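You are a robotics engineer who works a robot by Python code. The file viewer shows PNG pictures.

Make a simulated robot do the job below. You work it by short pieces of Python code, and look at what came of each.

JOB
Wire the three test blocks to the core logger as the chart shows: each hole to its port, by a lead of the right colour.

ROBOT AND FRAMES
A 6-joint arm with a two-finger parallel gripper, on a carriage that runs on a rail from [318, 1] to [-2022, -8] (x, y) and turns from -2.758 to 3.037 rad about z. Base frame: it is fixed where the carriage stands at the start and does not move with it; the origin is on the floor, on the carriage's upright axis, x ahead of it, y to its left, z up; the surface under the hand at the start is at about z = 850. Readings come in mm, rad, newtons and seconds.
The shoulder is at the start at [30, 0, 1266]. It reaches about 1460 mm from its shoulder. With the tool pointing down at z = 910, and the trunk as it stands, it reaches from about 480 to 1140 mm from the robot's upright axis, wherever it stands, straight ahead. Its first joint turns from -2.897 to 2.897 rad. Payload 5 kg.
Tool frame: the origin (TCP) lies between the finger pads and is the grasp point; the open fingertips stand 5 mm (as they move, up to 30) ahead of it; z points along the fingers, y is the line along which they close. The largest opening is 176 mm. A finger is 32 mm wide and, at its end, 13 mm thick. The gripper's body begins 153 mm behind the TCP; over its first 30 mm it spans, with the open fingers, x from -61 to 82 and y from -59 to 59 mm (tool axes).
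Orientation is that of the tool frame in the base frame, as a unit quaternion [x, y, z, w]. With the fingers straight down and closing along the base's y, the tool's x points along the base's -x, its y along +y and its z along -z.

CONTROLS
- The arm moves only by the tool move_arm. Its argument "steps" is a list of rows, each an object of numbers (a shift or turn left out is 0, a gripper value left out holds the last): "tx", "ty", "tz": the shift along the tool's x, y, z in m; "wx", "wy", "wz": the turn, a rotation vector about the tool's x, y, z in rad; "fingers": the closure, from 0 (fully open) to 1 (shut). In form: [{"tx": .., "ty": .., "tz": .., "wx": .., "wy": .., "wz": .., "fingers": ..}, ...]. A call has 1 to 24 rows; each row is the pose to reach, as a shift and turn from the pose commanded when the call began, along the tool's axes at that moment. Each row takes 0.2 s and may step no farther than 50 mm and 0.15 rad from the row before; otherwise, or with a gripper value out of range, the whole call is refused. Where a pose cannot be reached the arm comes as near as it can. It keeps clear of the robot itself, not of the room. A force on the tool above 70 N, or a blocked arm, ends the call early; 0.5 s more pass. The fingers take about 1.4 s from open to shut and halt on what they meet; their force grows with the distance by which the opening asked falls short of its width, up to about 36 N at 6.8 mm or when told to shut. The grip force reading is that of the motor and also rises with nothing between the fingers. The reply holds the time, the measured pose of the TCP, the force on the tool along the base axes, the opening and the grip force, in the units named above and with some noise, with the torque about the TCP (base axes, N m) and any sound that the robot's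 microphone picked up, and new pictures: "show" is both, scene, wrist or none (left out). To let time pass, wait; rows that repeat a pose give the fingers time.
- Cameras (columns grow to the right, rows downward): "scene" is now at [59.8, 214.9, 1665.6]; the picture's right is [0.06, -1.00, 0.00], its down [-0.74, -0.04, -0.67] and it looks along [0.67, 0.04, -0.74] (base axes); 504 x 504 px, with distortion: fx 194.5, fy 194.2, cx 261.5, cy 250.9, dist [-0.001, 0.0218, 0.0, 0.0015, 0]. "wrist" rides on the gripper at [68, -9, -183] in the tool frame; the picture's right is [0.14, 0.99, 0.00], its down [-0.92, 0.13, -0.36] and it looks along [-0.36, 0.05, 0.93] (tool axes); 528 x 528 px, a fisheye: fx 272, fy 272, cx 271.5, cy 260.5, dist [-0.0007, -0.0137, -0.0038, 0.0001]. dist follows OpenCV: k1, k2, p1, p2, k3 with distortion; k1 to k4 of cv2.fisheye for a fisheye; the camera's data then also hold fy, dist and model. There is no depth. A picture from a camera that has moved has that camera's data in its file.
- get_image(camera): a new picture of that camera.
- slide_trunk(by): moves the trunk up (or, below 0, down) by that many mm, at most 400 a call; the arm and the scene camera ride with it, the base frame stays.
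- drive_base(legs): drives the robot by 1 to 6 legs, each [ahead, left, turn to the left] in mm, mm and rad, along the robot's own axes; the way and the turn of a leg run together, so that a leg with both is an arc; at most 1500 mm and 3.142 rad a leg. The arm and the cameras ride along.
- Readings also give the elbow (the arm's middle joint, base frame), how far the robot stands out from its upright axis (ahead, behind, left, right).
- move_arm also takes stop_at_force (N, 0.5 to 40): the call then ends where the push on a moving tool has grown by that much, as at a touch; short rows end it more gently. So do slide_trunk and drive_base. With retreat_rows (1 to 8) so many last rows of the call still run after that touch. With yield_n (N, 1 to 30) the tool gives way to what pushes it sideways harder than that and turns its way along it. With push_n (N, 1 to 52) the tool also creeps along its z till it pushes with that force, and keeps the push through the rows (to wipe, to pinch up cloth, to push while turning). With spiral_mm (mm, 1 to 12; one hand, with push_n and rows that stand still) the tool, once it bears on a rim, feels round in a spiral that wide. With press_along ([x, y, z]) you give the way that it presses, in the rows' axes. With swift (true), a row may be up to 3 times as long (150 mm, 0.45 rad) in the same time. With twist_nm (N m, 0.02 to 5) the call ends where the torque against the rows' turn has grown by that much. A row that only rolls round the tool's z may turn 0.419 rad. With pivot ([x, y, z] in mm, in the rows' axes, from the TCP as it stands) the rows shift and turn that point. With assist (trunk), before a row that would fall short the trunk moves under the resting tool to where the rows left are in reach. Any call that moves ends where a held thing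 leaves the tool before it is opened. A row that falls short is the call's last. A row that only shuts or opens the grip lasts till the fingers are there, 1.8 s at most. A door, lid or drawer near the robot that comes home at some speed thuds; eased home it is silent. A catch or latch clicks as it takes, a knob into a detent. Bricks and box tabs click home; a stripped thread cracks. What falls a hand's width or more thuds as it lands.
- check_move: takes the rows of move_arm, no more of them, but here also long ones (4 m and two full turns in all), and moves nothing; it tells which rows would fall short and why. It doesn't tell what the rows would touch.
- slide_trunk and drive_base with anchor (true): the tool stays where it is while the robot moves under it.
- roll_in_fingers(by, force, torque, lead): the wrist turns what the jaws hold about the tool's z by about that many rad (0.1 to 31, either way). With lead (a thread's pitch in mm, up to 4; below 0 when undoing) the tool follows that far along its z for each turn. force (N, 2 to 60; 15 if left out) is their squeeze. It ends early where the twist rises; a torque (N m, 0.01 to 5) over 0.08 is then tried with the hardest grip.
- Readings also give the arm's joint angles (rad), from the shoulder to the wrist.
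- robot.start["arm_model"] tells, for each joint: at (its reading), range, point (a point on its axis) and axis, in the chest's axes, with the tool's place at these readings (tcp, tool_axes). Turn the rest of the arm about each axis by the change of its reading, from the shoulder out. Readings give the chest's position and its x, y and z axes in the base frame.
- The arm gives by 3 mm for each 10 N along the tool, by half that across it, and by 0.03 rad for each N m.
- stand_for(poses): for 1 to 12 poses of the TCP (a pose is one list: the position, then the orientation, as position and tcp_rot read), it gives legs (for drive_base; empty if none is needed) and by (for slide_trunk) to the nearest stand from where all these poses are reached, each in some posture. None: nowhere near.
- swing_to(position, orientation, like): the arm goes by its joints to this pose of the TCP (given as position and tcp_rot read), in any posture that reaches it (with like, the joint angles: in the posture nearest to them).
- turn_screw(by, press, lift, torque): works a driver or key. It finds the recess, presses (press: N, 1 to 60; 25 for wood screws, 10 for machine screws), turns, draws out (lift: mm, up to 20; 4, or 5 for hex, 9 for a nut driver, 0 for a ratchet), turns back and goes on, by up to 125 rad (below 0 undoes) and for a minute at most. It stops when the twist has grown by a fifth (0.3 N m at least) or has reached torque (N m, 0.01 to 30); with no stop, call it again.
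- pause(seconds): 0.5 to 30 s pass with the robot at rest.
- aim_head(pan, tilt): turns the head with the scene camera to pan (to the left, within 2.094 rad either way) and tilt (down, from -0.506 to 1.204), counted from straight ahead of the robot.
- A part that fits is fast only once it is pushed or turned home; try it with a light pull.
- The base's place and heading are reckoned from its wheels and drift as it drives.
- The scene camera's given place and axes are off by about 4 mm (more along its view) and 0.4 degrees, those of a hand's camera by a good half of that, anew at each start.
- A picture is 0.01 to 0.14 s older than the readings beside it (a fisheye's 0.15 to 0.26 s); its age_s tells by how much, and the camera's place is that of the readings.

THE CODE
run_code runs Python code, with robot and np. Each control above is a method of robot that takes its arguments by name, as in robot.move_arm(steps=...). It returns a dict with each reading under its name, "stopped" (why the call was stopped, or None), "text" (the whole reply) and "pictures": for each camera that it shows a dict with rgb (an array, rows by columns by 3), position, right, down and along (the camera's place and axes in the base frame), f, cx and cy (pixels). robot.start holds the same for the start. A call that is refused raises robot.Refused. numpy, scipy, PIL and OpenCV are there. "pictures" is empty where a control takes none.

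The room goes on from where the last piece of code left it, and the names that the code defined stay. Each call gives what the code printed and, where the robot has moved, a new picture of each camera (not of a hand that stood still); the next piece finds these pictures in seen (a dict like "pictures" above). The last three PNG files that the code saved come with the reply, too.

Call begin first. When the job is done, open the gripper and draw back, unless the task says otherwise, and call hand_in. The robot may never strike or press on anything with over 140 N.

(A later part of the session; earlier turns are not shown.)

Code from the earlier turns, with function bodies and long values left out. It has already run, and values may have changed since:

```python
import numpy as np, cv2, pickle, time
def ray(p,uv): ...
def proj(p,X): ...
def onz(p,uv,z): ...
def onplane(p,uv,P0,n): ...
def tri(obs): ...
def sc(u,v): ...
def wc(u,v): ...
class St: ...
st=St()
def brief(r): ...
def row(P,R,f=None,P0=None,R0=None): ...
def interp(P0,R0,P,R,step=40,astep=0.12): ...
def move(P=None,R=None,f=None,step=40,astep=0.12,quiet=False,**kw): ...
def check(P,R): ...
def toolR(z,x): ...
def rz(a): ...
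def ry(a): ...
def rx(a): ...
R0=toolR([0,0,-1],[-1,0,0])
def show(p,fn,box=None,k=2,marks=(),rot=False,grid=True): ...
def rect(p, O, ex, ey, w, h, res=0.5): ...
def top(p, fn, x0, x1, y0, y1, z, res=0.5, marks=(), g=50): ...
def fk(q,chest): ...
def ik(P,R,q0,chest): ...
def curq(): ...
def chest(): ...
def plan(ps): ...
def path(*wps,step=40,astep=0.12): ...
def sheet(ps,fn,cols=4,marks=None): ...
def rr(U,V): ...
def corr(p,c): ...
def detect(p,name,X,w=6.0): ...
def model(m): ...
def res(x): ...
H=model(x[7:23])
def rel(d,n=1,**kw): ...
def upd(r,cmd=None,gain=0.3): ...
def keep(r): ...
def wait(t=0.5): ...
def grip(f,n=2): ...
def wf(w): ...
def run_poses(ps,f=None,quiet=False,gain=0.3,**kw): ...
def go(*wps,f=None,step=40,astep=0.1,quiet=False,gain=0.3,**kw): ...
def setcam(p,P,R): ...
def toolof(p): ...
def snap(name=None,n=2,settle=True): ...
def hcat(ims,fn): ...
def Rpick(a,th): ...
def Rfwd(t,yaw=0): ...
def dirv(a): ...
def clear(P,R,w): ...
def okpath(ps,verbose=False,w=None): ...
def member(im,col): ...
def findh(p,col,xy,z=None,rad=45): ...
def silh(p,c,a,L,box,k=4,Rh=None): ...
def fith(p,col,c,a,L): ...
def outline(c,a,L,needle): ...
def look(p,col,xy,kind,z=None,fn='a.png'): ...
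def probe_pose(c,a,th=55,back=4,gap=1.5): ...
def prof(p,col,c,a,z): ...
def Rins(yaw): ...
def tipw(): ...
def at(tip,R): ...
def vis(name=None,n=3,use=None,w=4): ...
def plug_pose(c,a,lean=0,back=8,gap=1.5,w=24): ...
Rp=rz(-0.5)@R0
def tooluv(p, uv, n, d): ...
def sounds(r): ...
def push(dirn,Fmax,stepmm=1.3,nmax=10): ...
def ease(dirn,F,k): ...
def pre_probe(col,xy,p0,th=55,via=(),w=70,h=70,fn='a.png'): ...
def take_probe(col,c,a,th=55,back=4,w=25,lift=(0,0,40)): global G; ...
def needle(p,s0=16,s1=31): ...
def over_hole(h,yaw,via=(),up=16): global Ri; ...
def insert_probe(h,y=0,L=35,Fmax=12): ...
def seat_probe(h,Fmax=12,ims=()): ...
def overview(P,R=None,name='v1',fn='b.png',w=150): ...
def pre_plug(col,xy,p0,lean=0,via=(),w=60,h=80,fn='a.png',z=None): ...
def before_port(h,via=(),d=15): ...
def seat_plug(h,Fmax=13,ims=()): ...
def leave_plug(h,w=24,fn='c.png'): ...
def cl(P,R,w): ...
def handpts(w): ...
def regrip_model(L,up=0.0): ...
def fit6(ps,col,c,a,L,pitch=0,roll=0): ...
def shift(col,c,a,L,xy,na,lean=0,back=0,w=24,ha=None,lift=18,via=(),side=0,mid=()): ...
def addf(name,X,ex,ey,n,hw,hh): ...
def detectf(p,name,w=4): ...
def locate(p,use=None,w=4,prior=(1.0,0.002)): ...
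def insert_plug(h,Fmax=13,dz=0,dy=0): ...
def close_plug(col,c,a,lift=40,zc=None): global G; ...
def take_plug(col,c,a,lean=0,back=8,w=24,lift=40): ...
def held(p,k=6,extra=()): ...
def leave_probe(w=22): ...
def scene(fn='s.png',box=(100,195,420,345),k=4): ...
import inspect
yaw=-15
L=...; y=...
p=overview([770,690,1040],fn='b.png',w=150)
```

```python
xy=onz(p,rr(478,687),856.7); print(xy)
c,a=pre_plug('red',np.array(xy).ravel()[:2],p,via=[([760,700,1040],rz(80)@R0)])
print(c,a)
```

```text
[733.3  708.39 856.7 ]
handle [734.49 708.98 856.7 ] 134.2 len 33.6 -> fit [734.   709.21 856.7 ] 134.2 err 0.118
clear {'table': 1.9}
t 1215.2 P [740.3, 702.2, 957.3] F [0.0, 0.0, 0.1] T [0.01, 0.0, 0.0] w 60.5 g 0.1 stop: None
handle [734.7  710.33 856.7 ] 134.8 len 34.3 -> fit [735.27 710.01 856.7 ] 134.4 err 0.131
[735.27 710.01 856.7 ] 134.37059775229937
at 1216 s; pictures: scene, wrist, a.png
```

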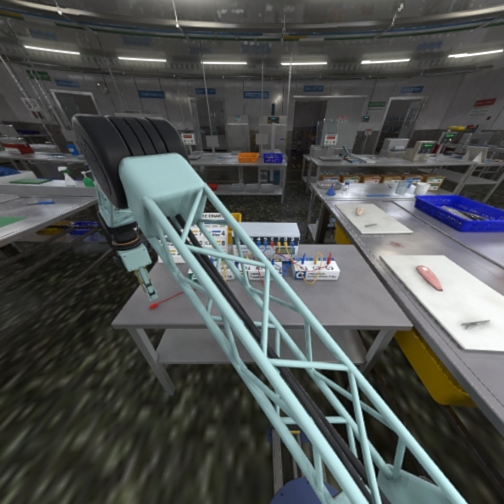

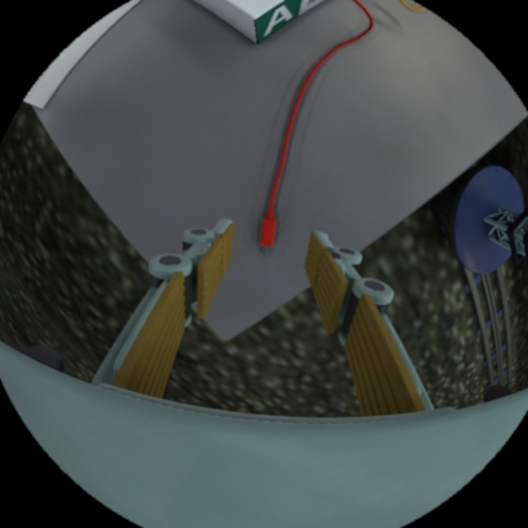

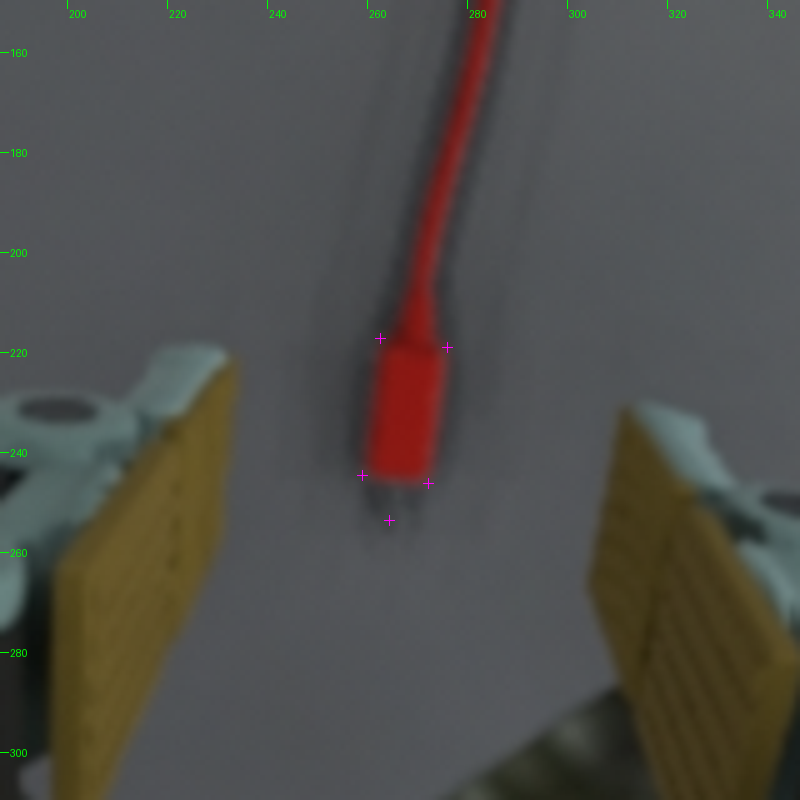

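```python
take_plug('red',c,a)
```

```text
vis rejected
vis [] res 0.00 d [ 0.  0. -0.]
refit [736.19 709.36 856.7 ] 134.6266312479612 0.16025260716877499
t 1221.4 P [739.9, 703.2, 879.7] F [0.4, -0.3, 0.1] T [0.01, -0.03, -0.04] w 24.0 g 0.0 stop: None
vis rejected
vis [] res 0.00 d [-0.  0. -0.]
z 879.0
t 1223.1 P [740.0, 703.3, 879.7] F [-0.4, 0.1, 0.3] T [0.02, -0.02, -0.02] w 14.0 g 35.5 stop: None
[-22.34   0.41  22.3 ]
t 1224.9 P [741.1, 703.8, 919.3] F [0.0, -0.2, -0.5] T [0.01, 0.02, 0.01] w 14.0 g 35.5 stop: None
at 1225 s; pictures: scene, wrist, b.png
```

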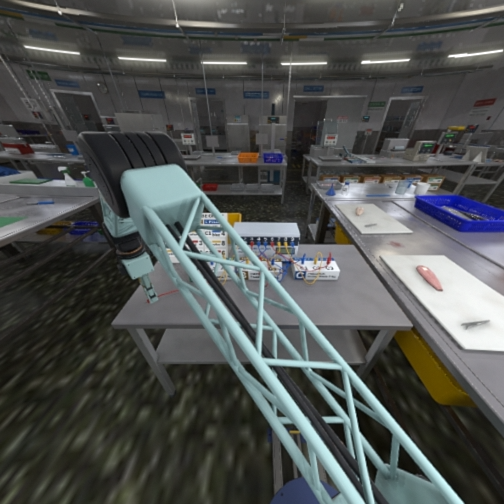

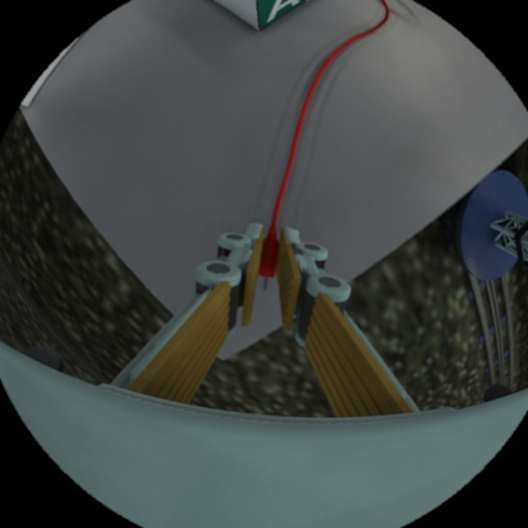

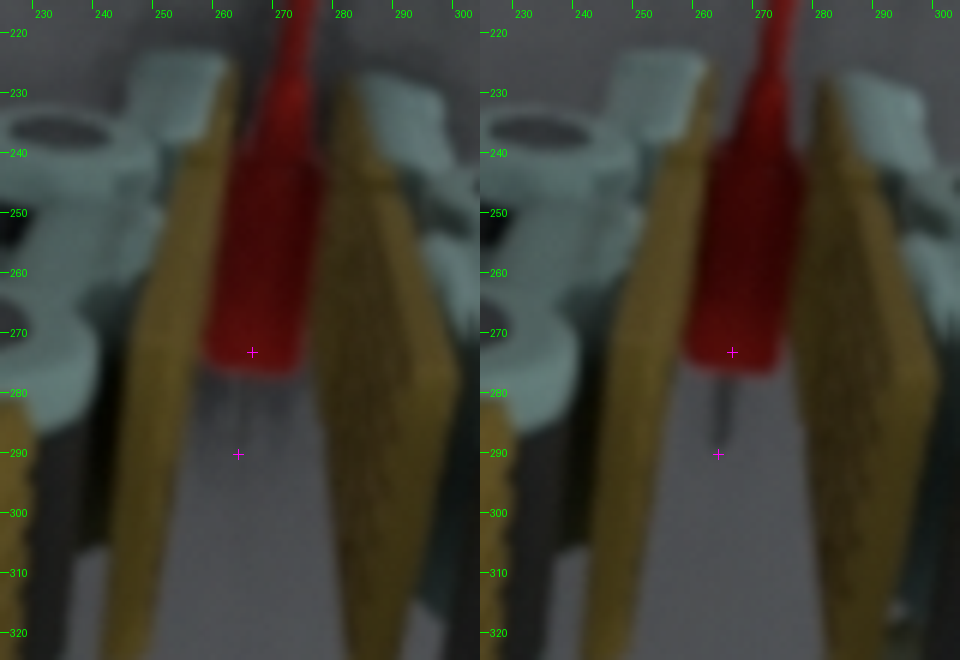

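```python
go(at([760,680,960],rz(125)@R0),at([820,540,1030],rz(70)@R0),at([880,400,1055],rz(30)@R0),step=20)
p=snap('t1',2); show(p,'a.png',rot=True)
```

```text
t 1230.2 P [846.7, 378.5, 1075.6] F [-0.7, 0.0, 1.0] T [0.01, 0.03, -0.02] w 14.0 g 35.7 stop: None
at 1231 s; pictures: scene, wrist, a.png
```

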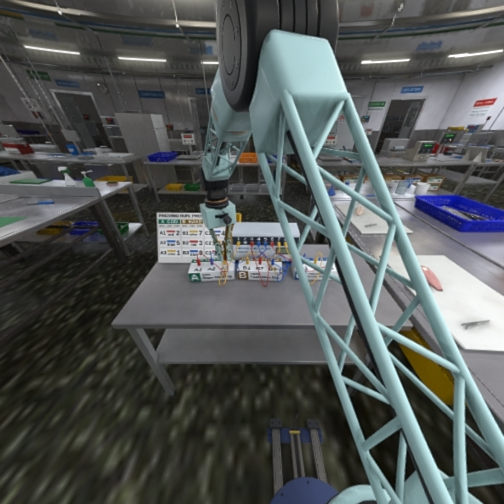

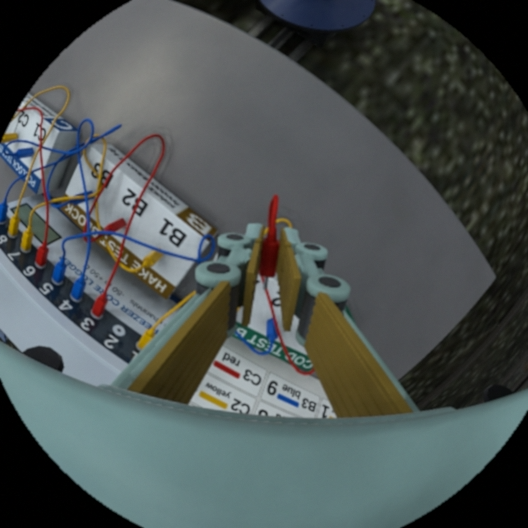

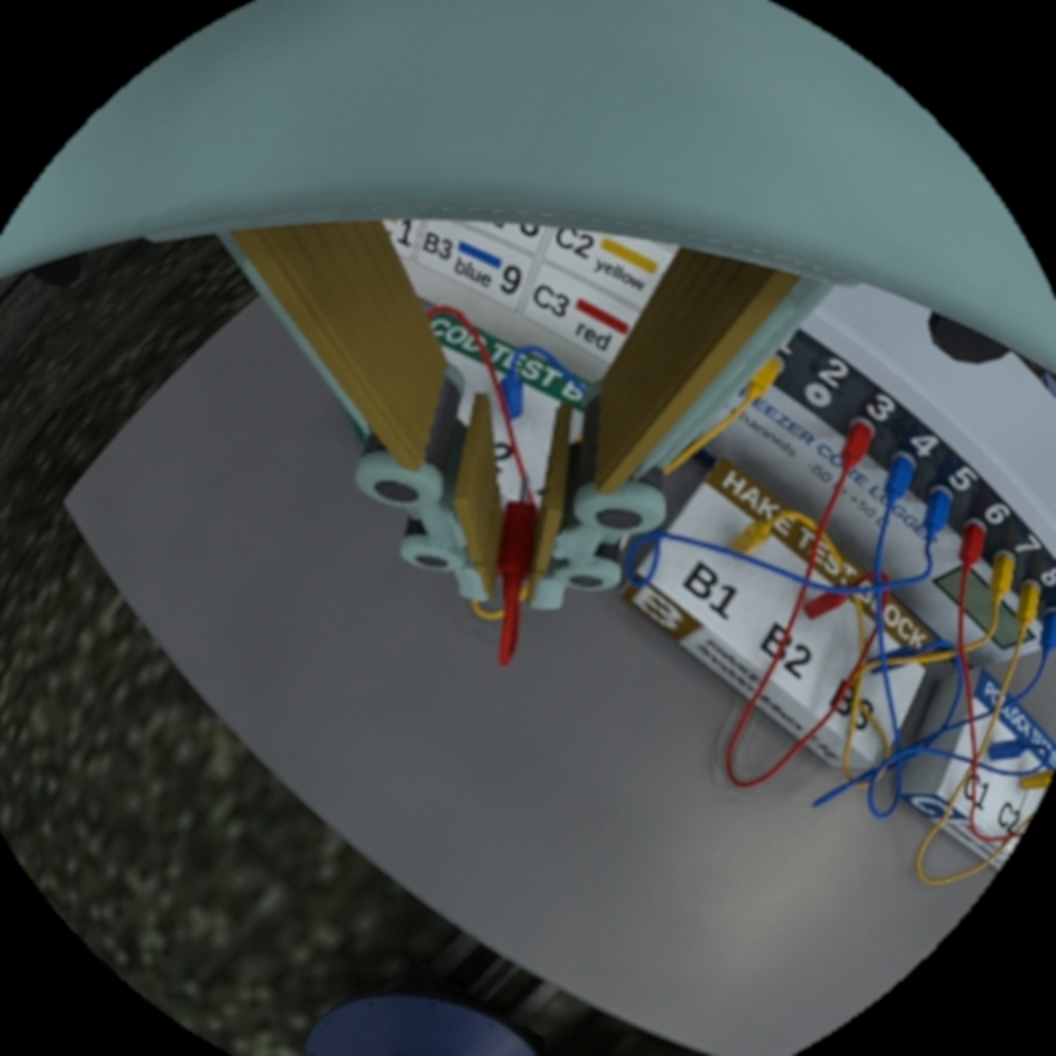

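```python
go(at([960,310,1050],rz(10)@R0),at([1054,H['p2'][1],1035],Rp),step=8,astep=0.05,stop_at_force=4)
print(st.ok)
if st.ok:
    go(at(H['p2']+[-15,0,0],Rp),step=5,stop_at_force=4)
    before_port('p2')
```

```text
t 1239.8 P [1015.4, 299.1, 1057.1] F [0.5, 0.5, -0.1] T [0.02, 0.02, -0.01] w 14.0 g 35.5 stop: None
True
t 1242.0 P [1018.3, 297.2, 1021.6] F [-0.1, -0.3, -0.5] T [0.04, -0.02, 0.02] w 14.0 g 35.6 stop: None
t 1242.2 P [1018.4, 297.2, 1021.6] F [-0.1, -0.1, 0.0] T [0.02, 0.01, 0.0] w 14.0 g 36.3 stop: None
vis ['LA10', 'LB21', 'D2', 'D5', 'D6', 'D7'] res 0.06 d [-0.02 -0.59 -0.88]
tip-port [-15.36  -1.42  -0.95]
at 1243 s; pictures: scene, wrist, a.png
```

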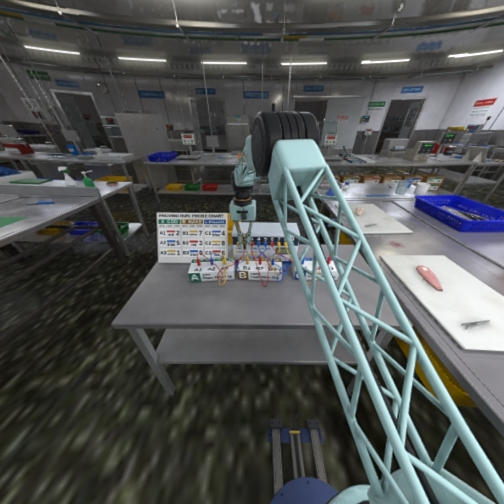

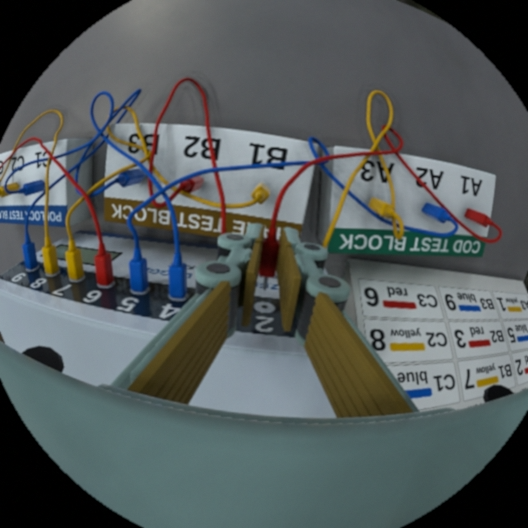

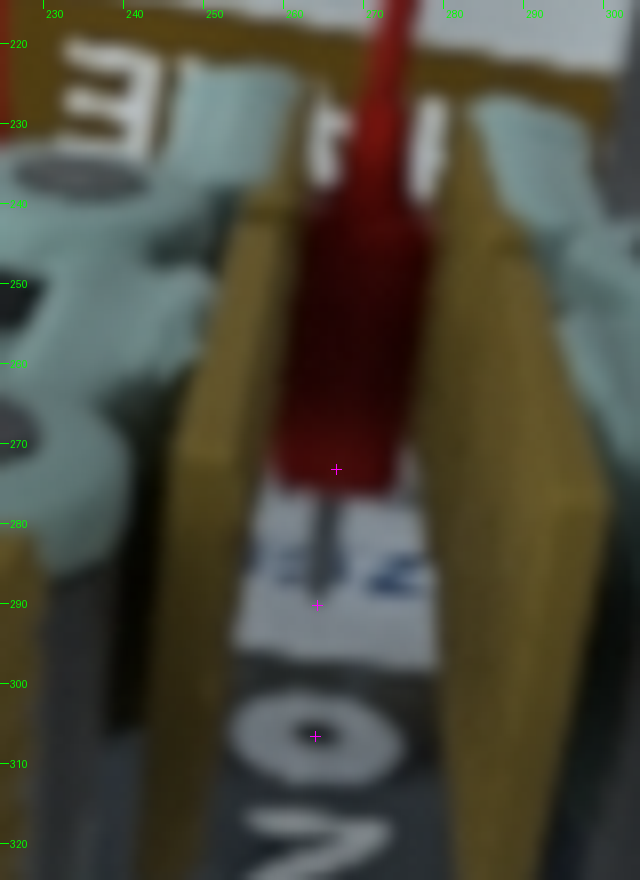

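```python
insert_plug('p2',dz=0.4)
```

```text
vis ['LA10', 'LB21', 'D2', 'D4', 'D5', 'D6'] res 0.09 d [ 0.71 -0.36  0.41]
tip-port [-4.33 -0.25  0.75]
STOP/SHORT err 2.1 0.006
t 1246.8 P [1039.6, 300.4, 1022.3] F [1.4, 0.5, 0.3] T [-0.02, -0.04, -0.01] w 14.0 g 35.3 stop: stopped in row 8: the force on the tool changed by as much as was asked; the commanded pose now lies on the row's line, as far along as the tool got
vis ['LB21', 'D4', 'D5', 'D6'] res 0.05 d [ 0.37 -0.35  0.09]
tip-port [5.6  0.63 0.87] [-0.9 -4.4  0.8]
[]
  push 1.3 [-6.8 -4.5  0. ] [1046.9, 300.0, 1022.3] []
  push 2.6 [-7.  -2.  -1.1] [1048.1, 300.4, 1021.9] ['heard: snap']
  push 3.9 [-8.9 -2.8  0.7] [1050.0, 300.1, 1022.9] []
  push 5.2 [-12.8  -4.3   0.5] [1050.1, 300.1, 1022.9] []
  push 6.5 [-15.4  -4.2   0.7] [1050.2, 300.2, 1023.0] []
seated tip-port [13.78  0.73  1.18] 3 by reading [15.79  0.84  1.41]
  eased [-6.3, -2.2, -0.3] []
at 1257 s; pictures: scene, wrist, a.png
```

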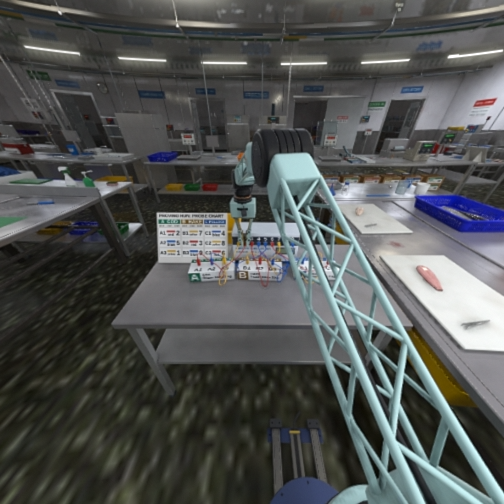

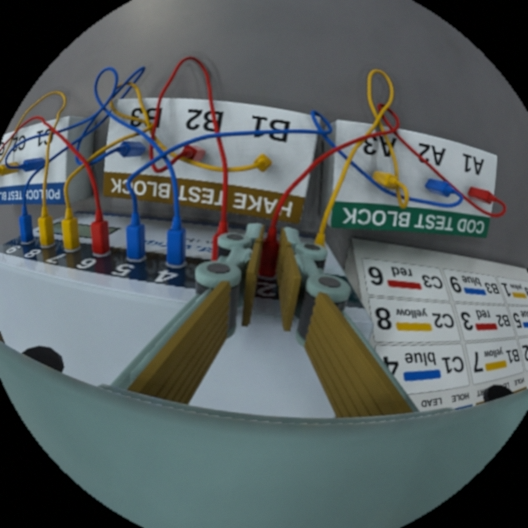

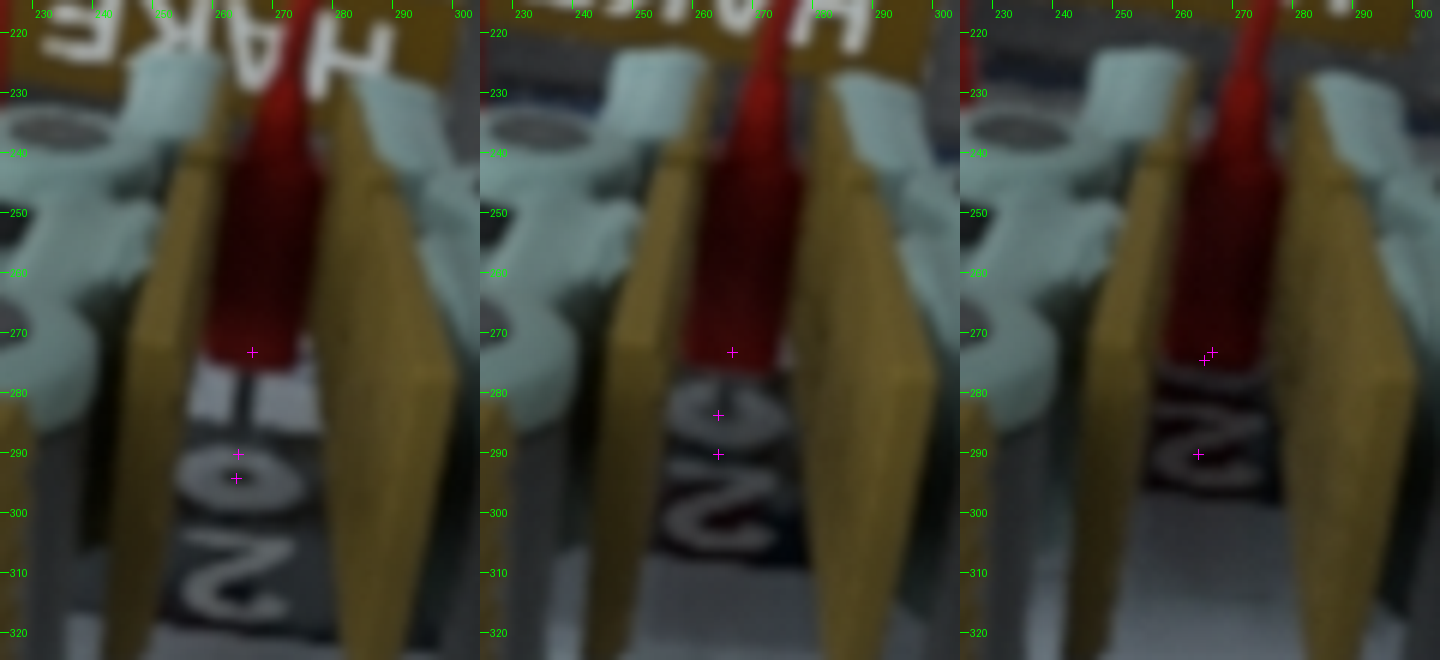

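```python
leave_plug('p2',w=22)
print(st.P)
go(([1010,300,1130],R0))
p=overview([1030,200,1130],fn='b.png',w=170)
```

```text
vis ['LB10', 'LB21'] res 0.02 d [ 0.48 -0.5  -0.19]
[1029.7  299.7 1095.3]
t 1263.5 P [1008.9, 300.0, 1130.8] F [-0.1, -0.6, 1.4] T [0.03, -0.05, 0.02] w 21.5 g 0.0 stop: None
at 1267 s; pictures: scene, wrist, c.png, b.png
```

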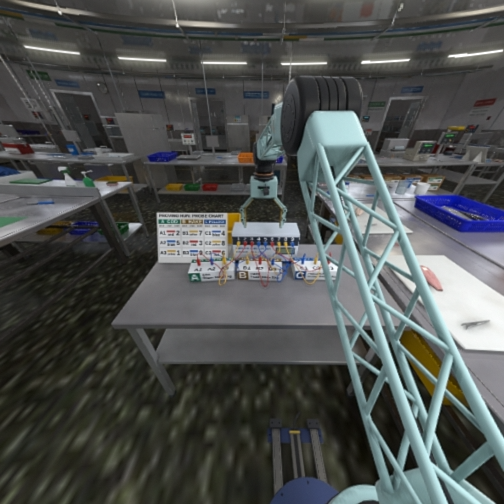

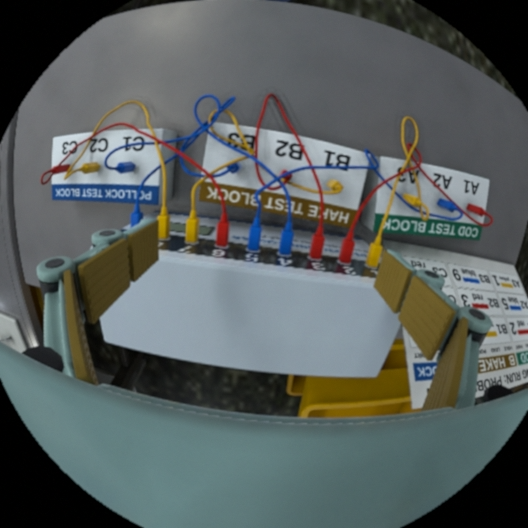

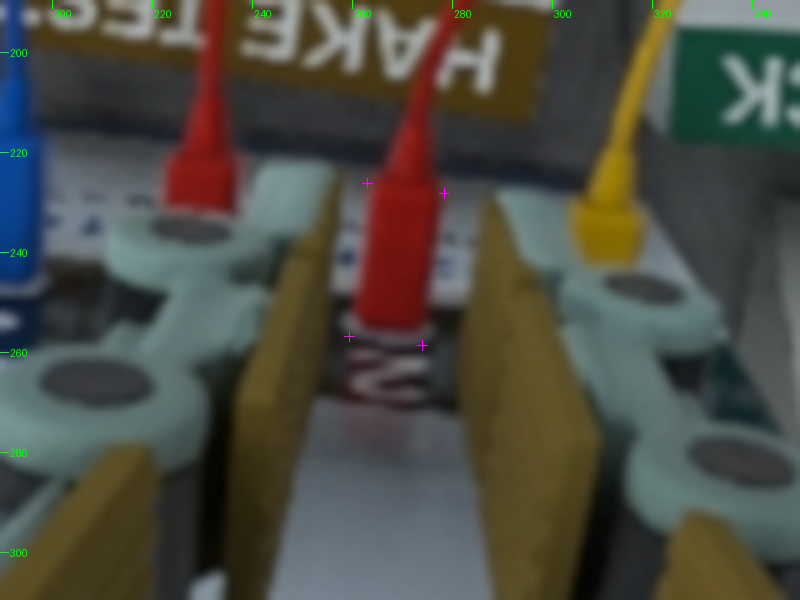

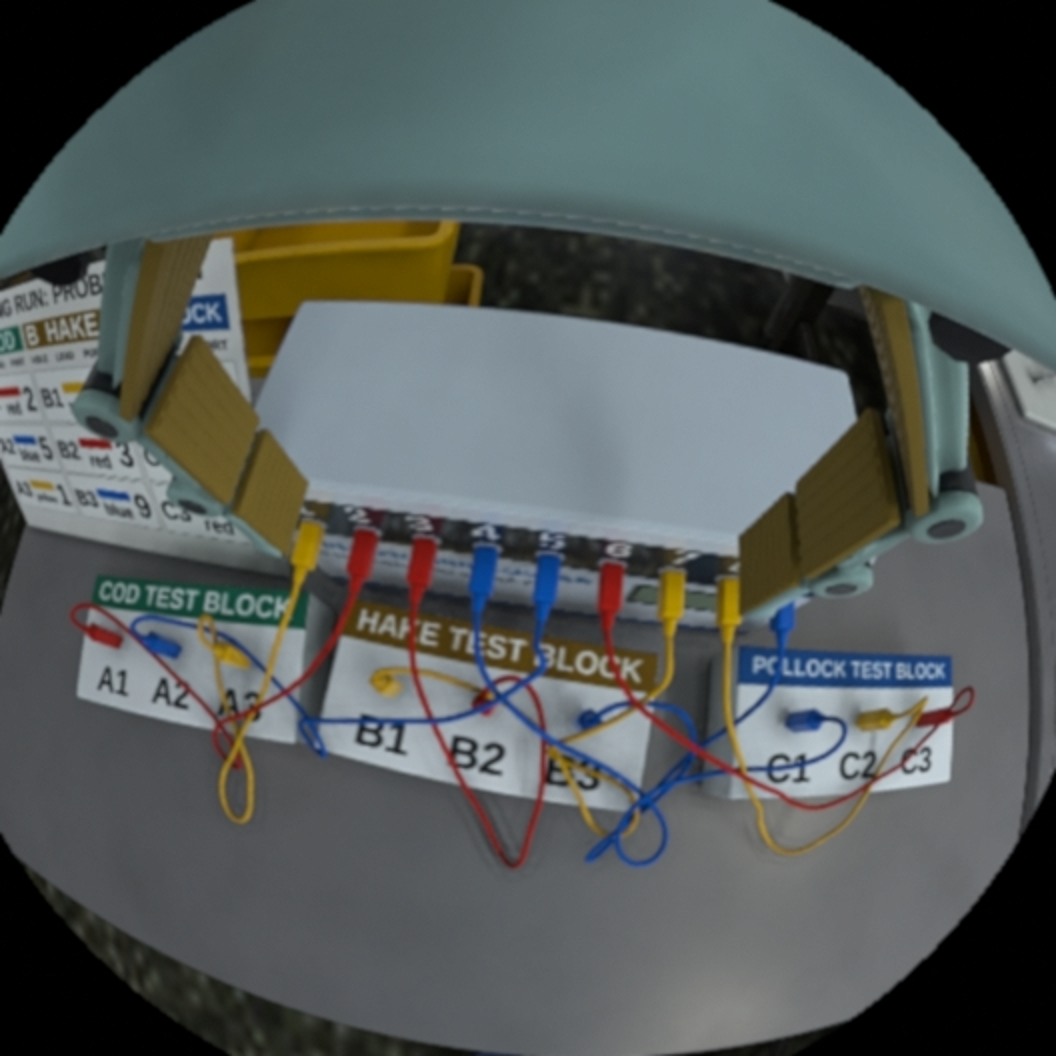

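```python
from PIL import Image
ims=[]
PP=[]
for yy in (270,115):
    p=overview([1085,yy,1115],fn=None,w=170)
    q=snap('f%d'%yy,3)
    PP.append(q)
    top(q,'t%d.png'%yy,1010,1095,yy-110,yy+110,1006.4,0.2)
print([H['p%d'%i] for i in range(1,10)])
```

```text
[array([1072.76,  337.42,  999.39]), array([1072.45,  299.43,  999.39]), array([1072.14,  261.44,  999.39]), array([1071.83,  223.45,  999.39]), array([1071.52,  185.47,  999.39]), array([1071.21,  147.48,  999.39]), array([1070.9 ,  109.49,  999.39]), array([1070.59,   71.5 ,  999.39]), array([1070.28,   33.52,  999.39])]
at 1273 s; pictures: scene, wrist, t270.png, t115.png
```

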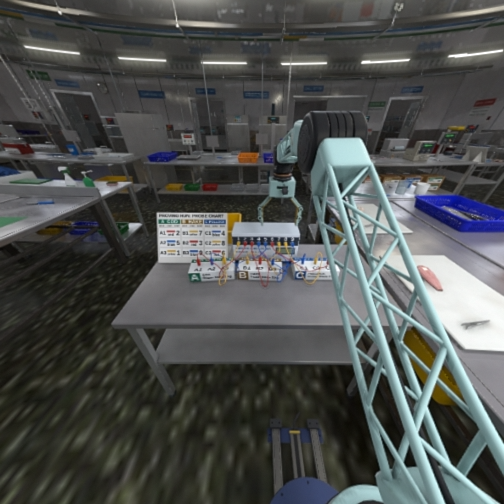

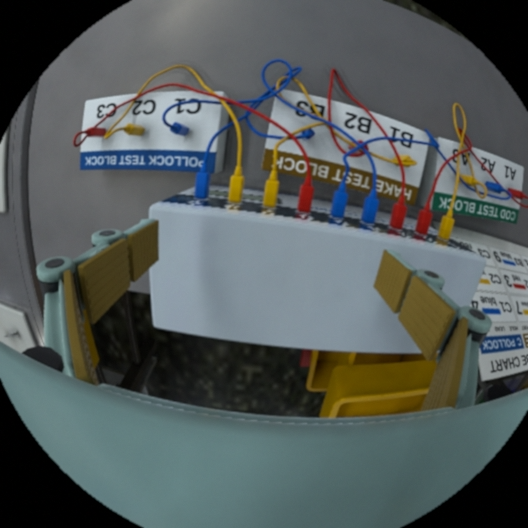

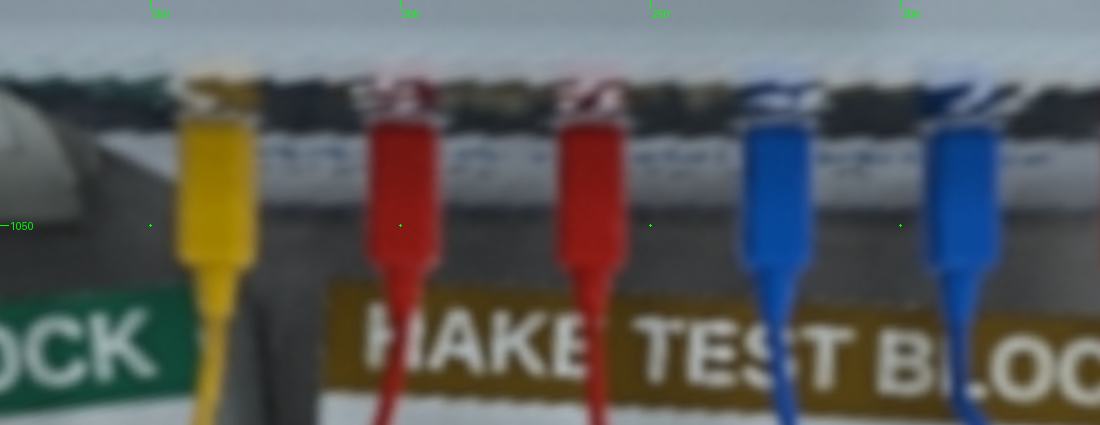

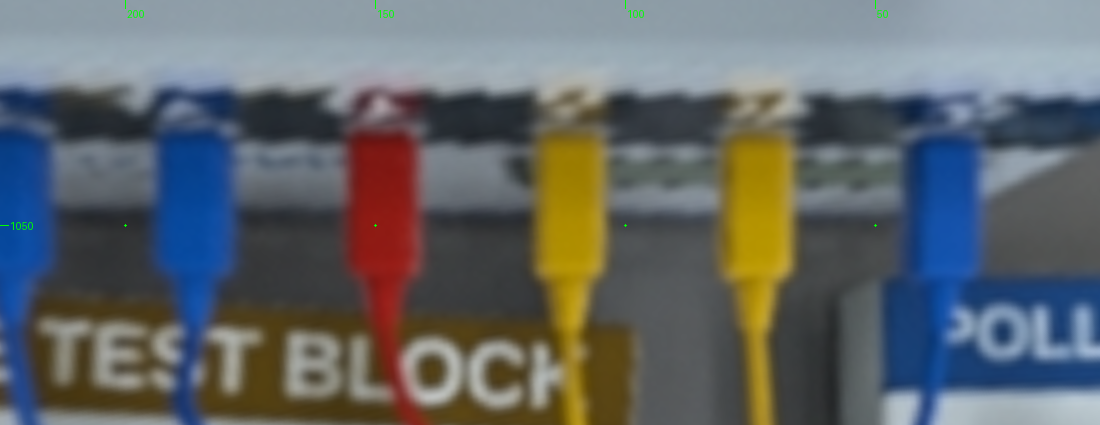

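```python
go(([1000,115,1140],R0))
go(([830,60,1110],R0))
outs=[]
for k,yy in (('C',H['C2'][1]),('B',H['B2'][1]),('A',H['A2'][1])):
    go(([830,yy,1030],Rfwd(42,0)),step=30)
    wait(0.5)
    q=snap('fin'+k,3)
    show(q,'f%s.png'%k,rot=True)
```

```text
t 1273.9 P [999.1, 115.2, 1136.3] F [0.0, -0.1, -1.6] T [0.0, -0.01, 0.0] w 170.0 g 0.0 stop: None
t 1275.3 P [829.2, 61.2, 1110.5] F [-1.2, -1.3, -0.6] T [-0.03, 0.01, 0.03] w 170.0 g 0.1 stop: None
plan: err 0.0205 jump 2.36 min|q6| 0.08 end [ 0.18  0.5   0.    2.36  2.86  0.46 -3.  ] {}
Traceback (most recent call last):
  File "code105", line 5, in <module>
    go(([830,yy,1030],Rfwd(42,0)),step=30)
    ~~^^^^^^^^^^^^^^^^^^^^^^^^^^^^^^^^^^^^
RuntimeError: path not OK
at 1275 s; pictures: scene, wrist
```

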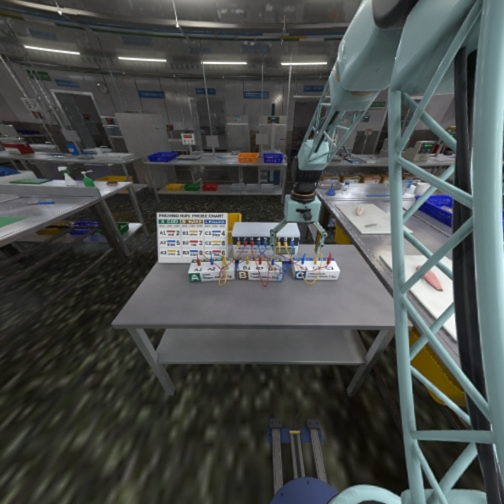

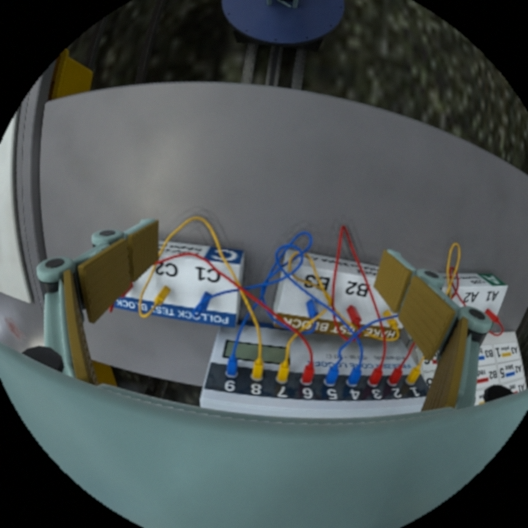

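```python
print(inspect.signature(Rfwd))
def tryview(h,opts,d=150,z=1030):
    for th,yw in opts:
        P=np.array([H[h][0]-d*np.cos(np.radians(yw)),H[h][1]-d*np.sin(np.radians(yw)),z])
        try:
            go((np.array([P[0],P[1],max(z,1070)]),Rfwd(th,yw)),(P,Rfwd(th,yw)),step=30); return th,yw
        except RuntimeError as e: print(th,yw,e)
for k in 'CBA':
    r=tryview(k+'2',[(35,-30),(30,-30),(25,-25),(20,-20),(15,0)]); print(k,r)
    wait(0.5)
    q=snap('fin'+k,3)
    show(q,'f%s.png'%k,rot=True)
```

```text
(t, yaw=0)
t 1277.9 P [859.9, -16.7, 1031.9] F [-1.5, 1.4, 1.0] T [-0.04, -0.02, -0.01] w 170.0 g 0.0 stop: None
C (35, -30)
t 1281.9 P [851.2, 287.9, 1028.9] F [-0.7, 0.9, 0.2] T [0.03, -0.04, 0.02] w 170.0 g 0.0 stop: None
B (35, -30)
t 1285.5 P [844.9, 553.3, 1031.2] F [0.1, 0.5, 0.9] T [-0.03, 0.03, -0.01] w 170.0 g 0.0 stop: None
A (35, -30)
at 1286 s; pictures: scene, wrist, fC.png, fB.png, fA.png
```

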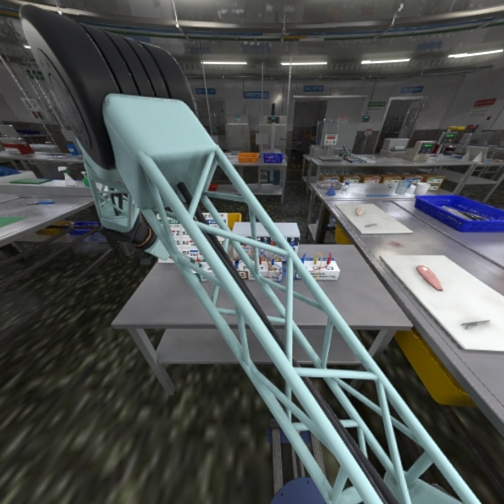

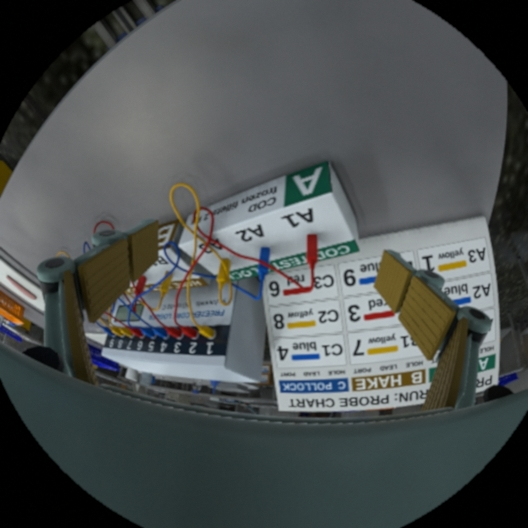

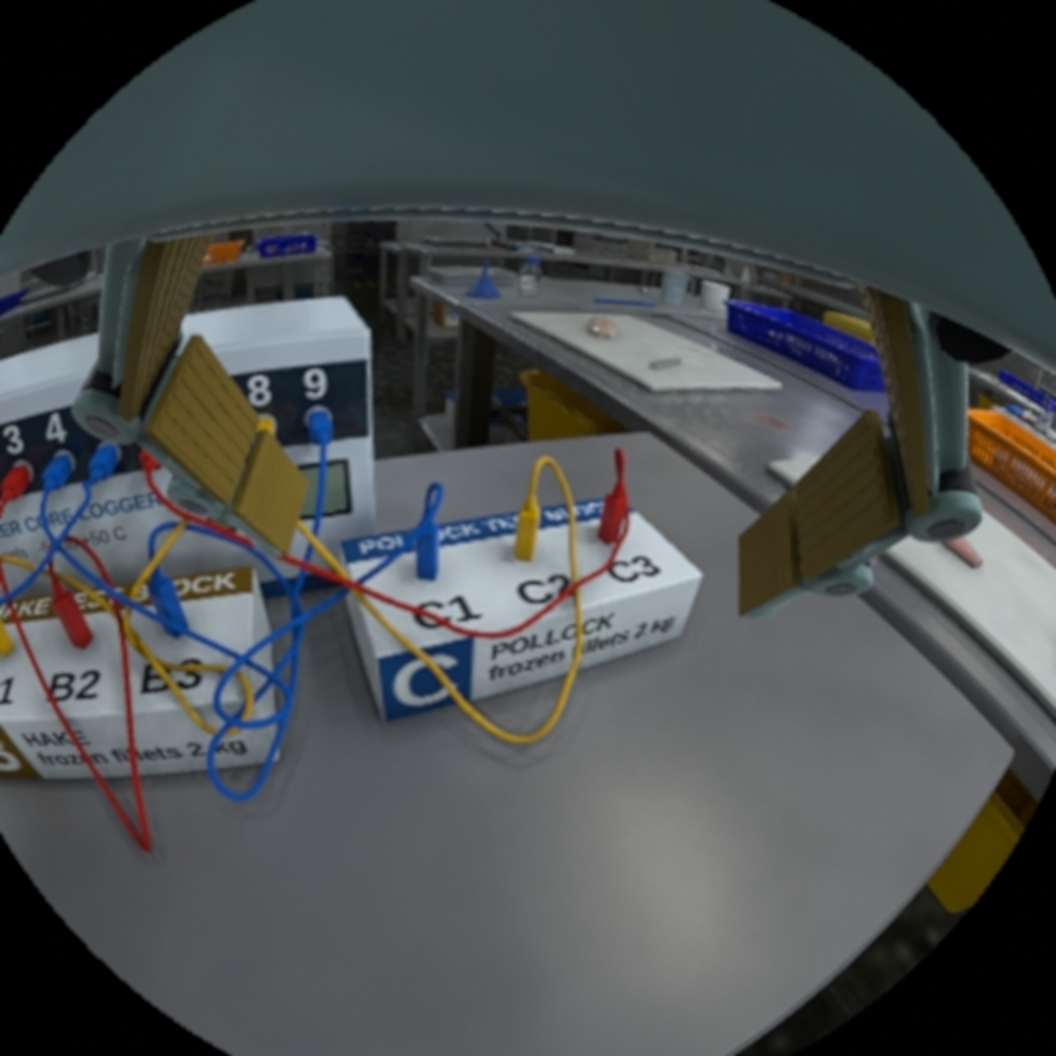

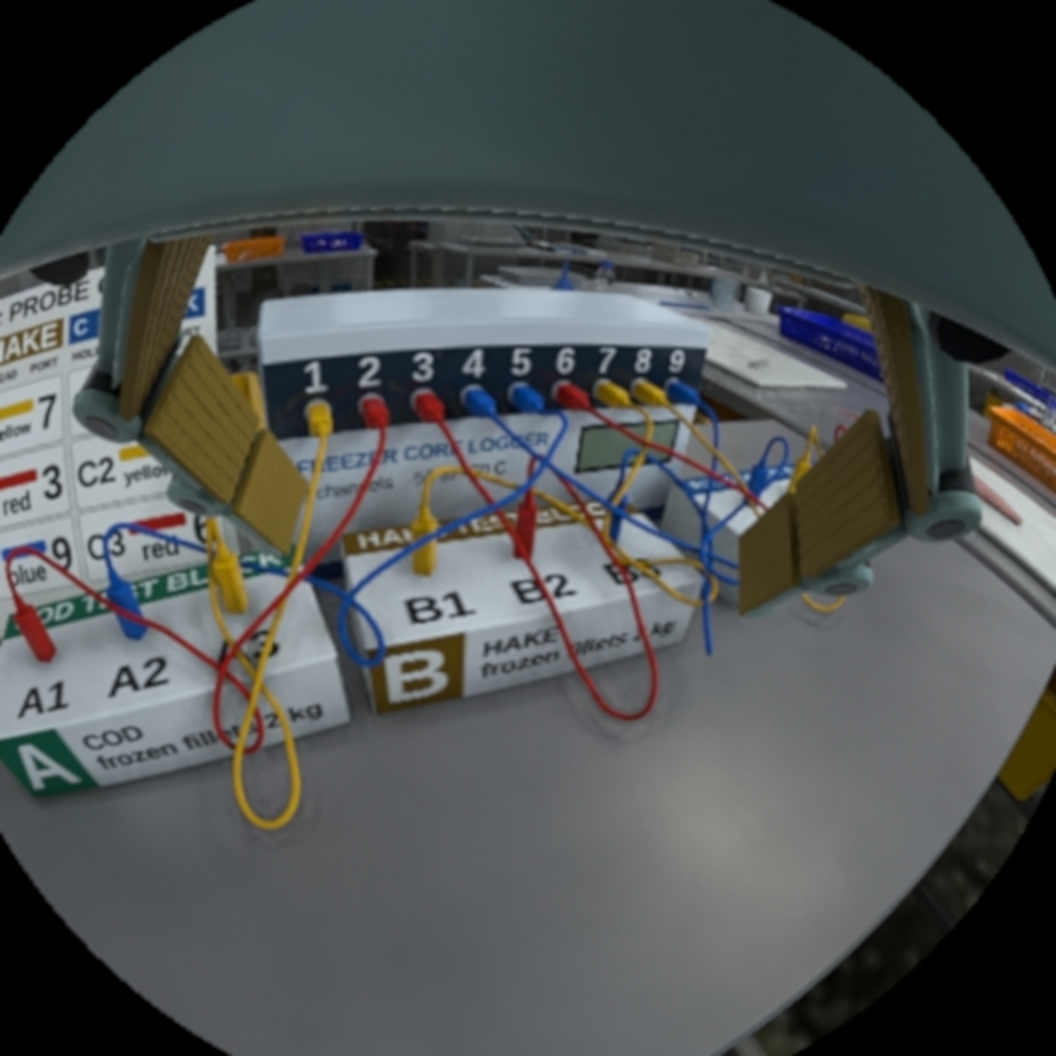

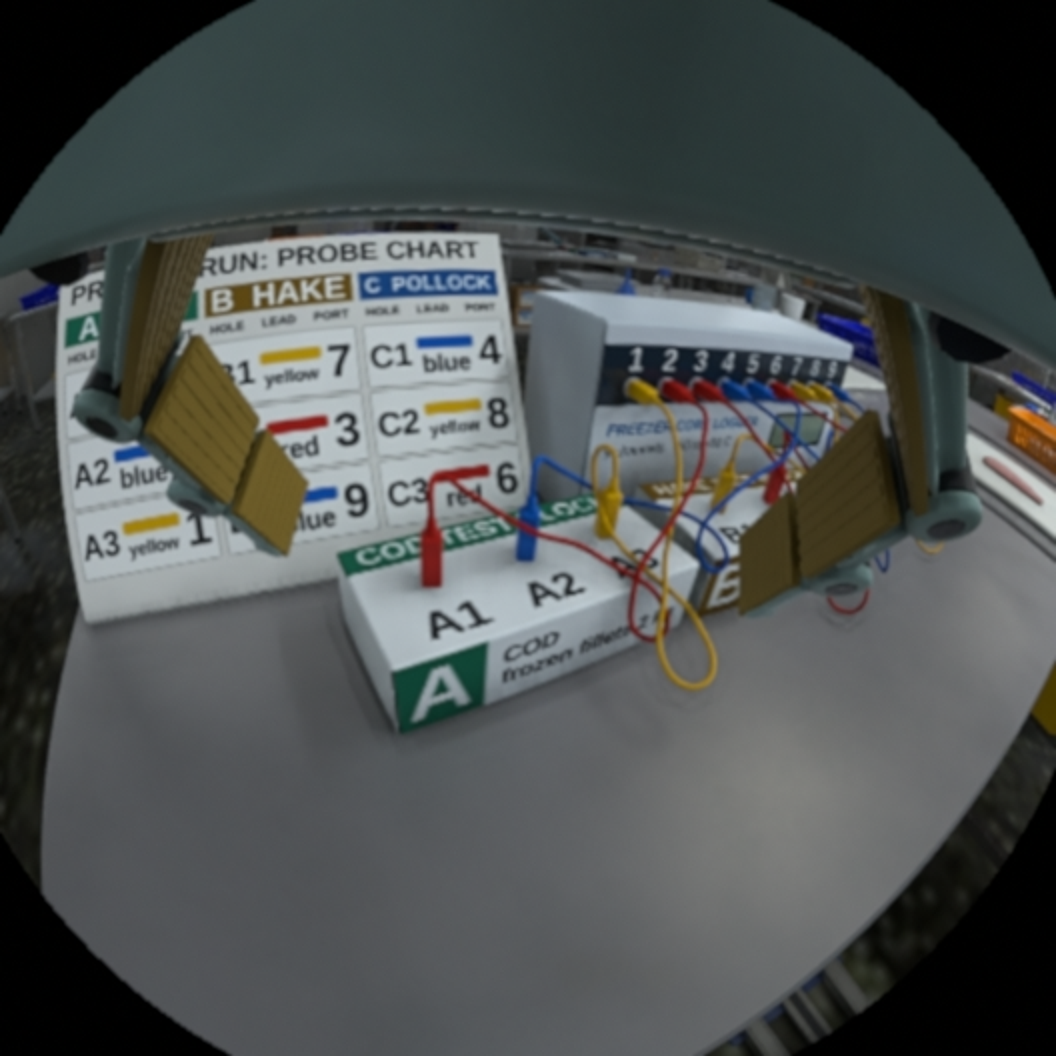

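```python
go(([800,520,1110],Rfwd(20,-20)))
go(([760,260,1180],R0))
grip(0.0)
r=wait(3.0); print(r['text'][:600])
q=snap('last',3); show(q,'a.png',rot=True)
s=robot.get_image(camera='scene')['pictures']['scene']['rgb']
Image.fromarray(s[190:340,130:390]).resize((1300,750),Image.LANCZOS).save('b.png')
s0=robot.start['pictures']['scene']['rgb']; print(s0.shape)
```

```text
t 1287.8 P [798.9, 519.7, 1109.2] F [-0.1, -0.5, 0.0] T [0.03, 0.04, 0.0] w 170.0 g 0.0 stop: None
t 1289.6 P [760.0, 261.5, 1178.7] F [0.2, 0.1, -1.6] T [-0.06, 0.03, -0.01] w 170.0 g 0.1 stop: None
time_s: 1293.3
position: [760.4, 261.0, 1178.7]
tcp_rot: [-0.002, 1.0, 0.001, 0.0]
contact_force: [-0.4, -0.5, 0.5]
mean force: [-0.09, -0.11, 0.13]
ft_torque: [0.0, -0.01, 0.02]
gripper_width: 176.3
grip_force: 0.0
joint angles: [-0.37, 0.422, 0.0, 1.754, 0.002, 0.965, 0.367]
elbow: [375.0, 111.4, 1744.6]
trunk travel left (down, up): [-136.0, 214.0]
robot x, y, heading: [61.8, -0.9, 0.003]
stands out: [768.0, 2312.0, 380.0, 247.0]
chest position: [60.4, 0.3, 1168.5]
chest axes: [[1.0, 0.0, 0.0], [0.0, 1.0, 0.0], [0.0, 0.0, 1.0]]
head pan, tilt: [-0.002, 0.599]
(504, 504, 3)
at 1294 s; pictures: scene, wrist, a.png, b.png
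```

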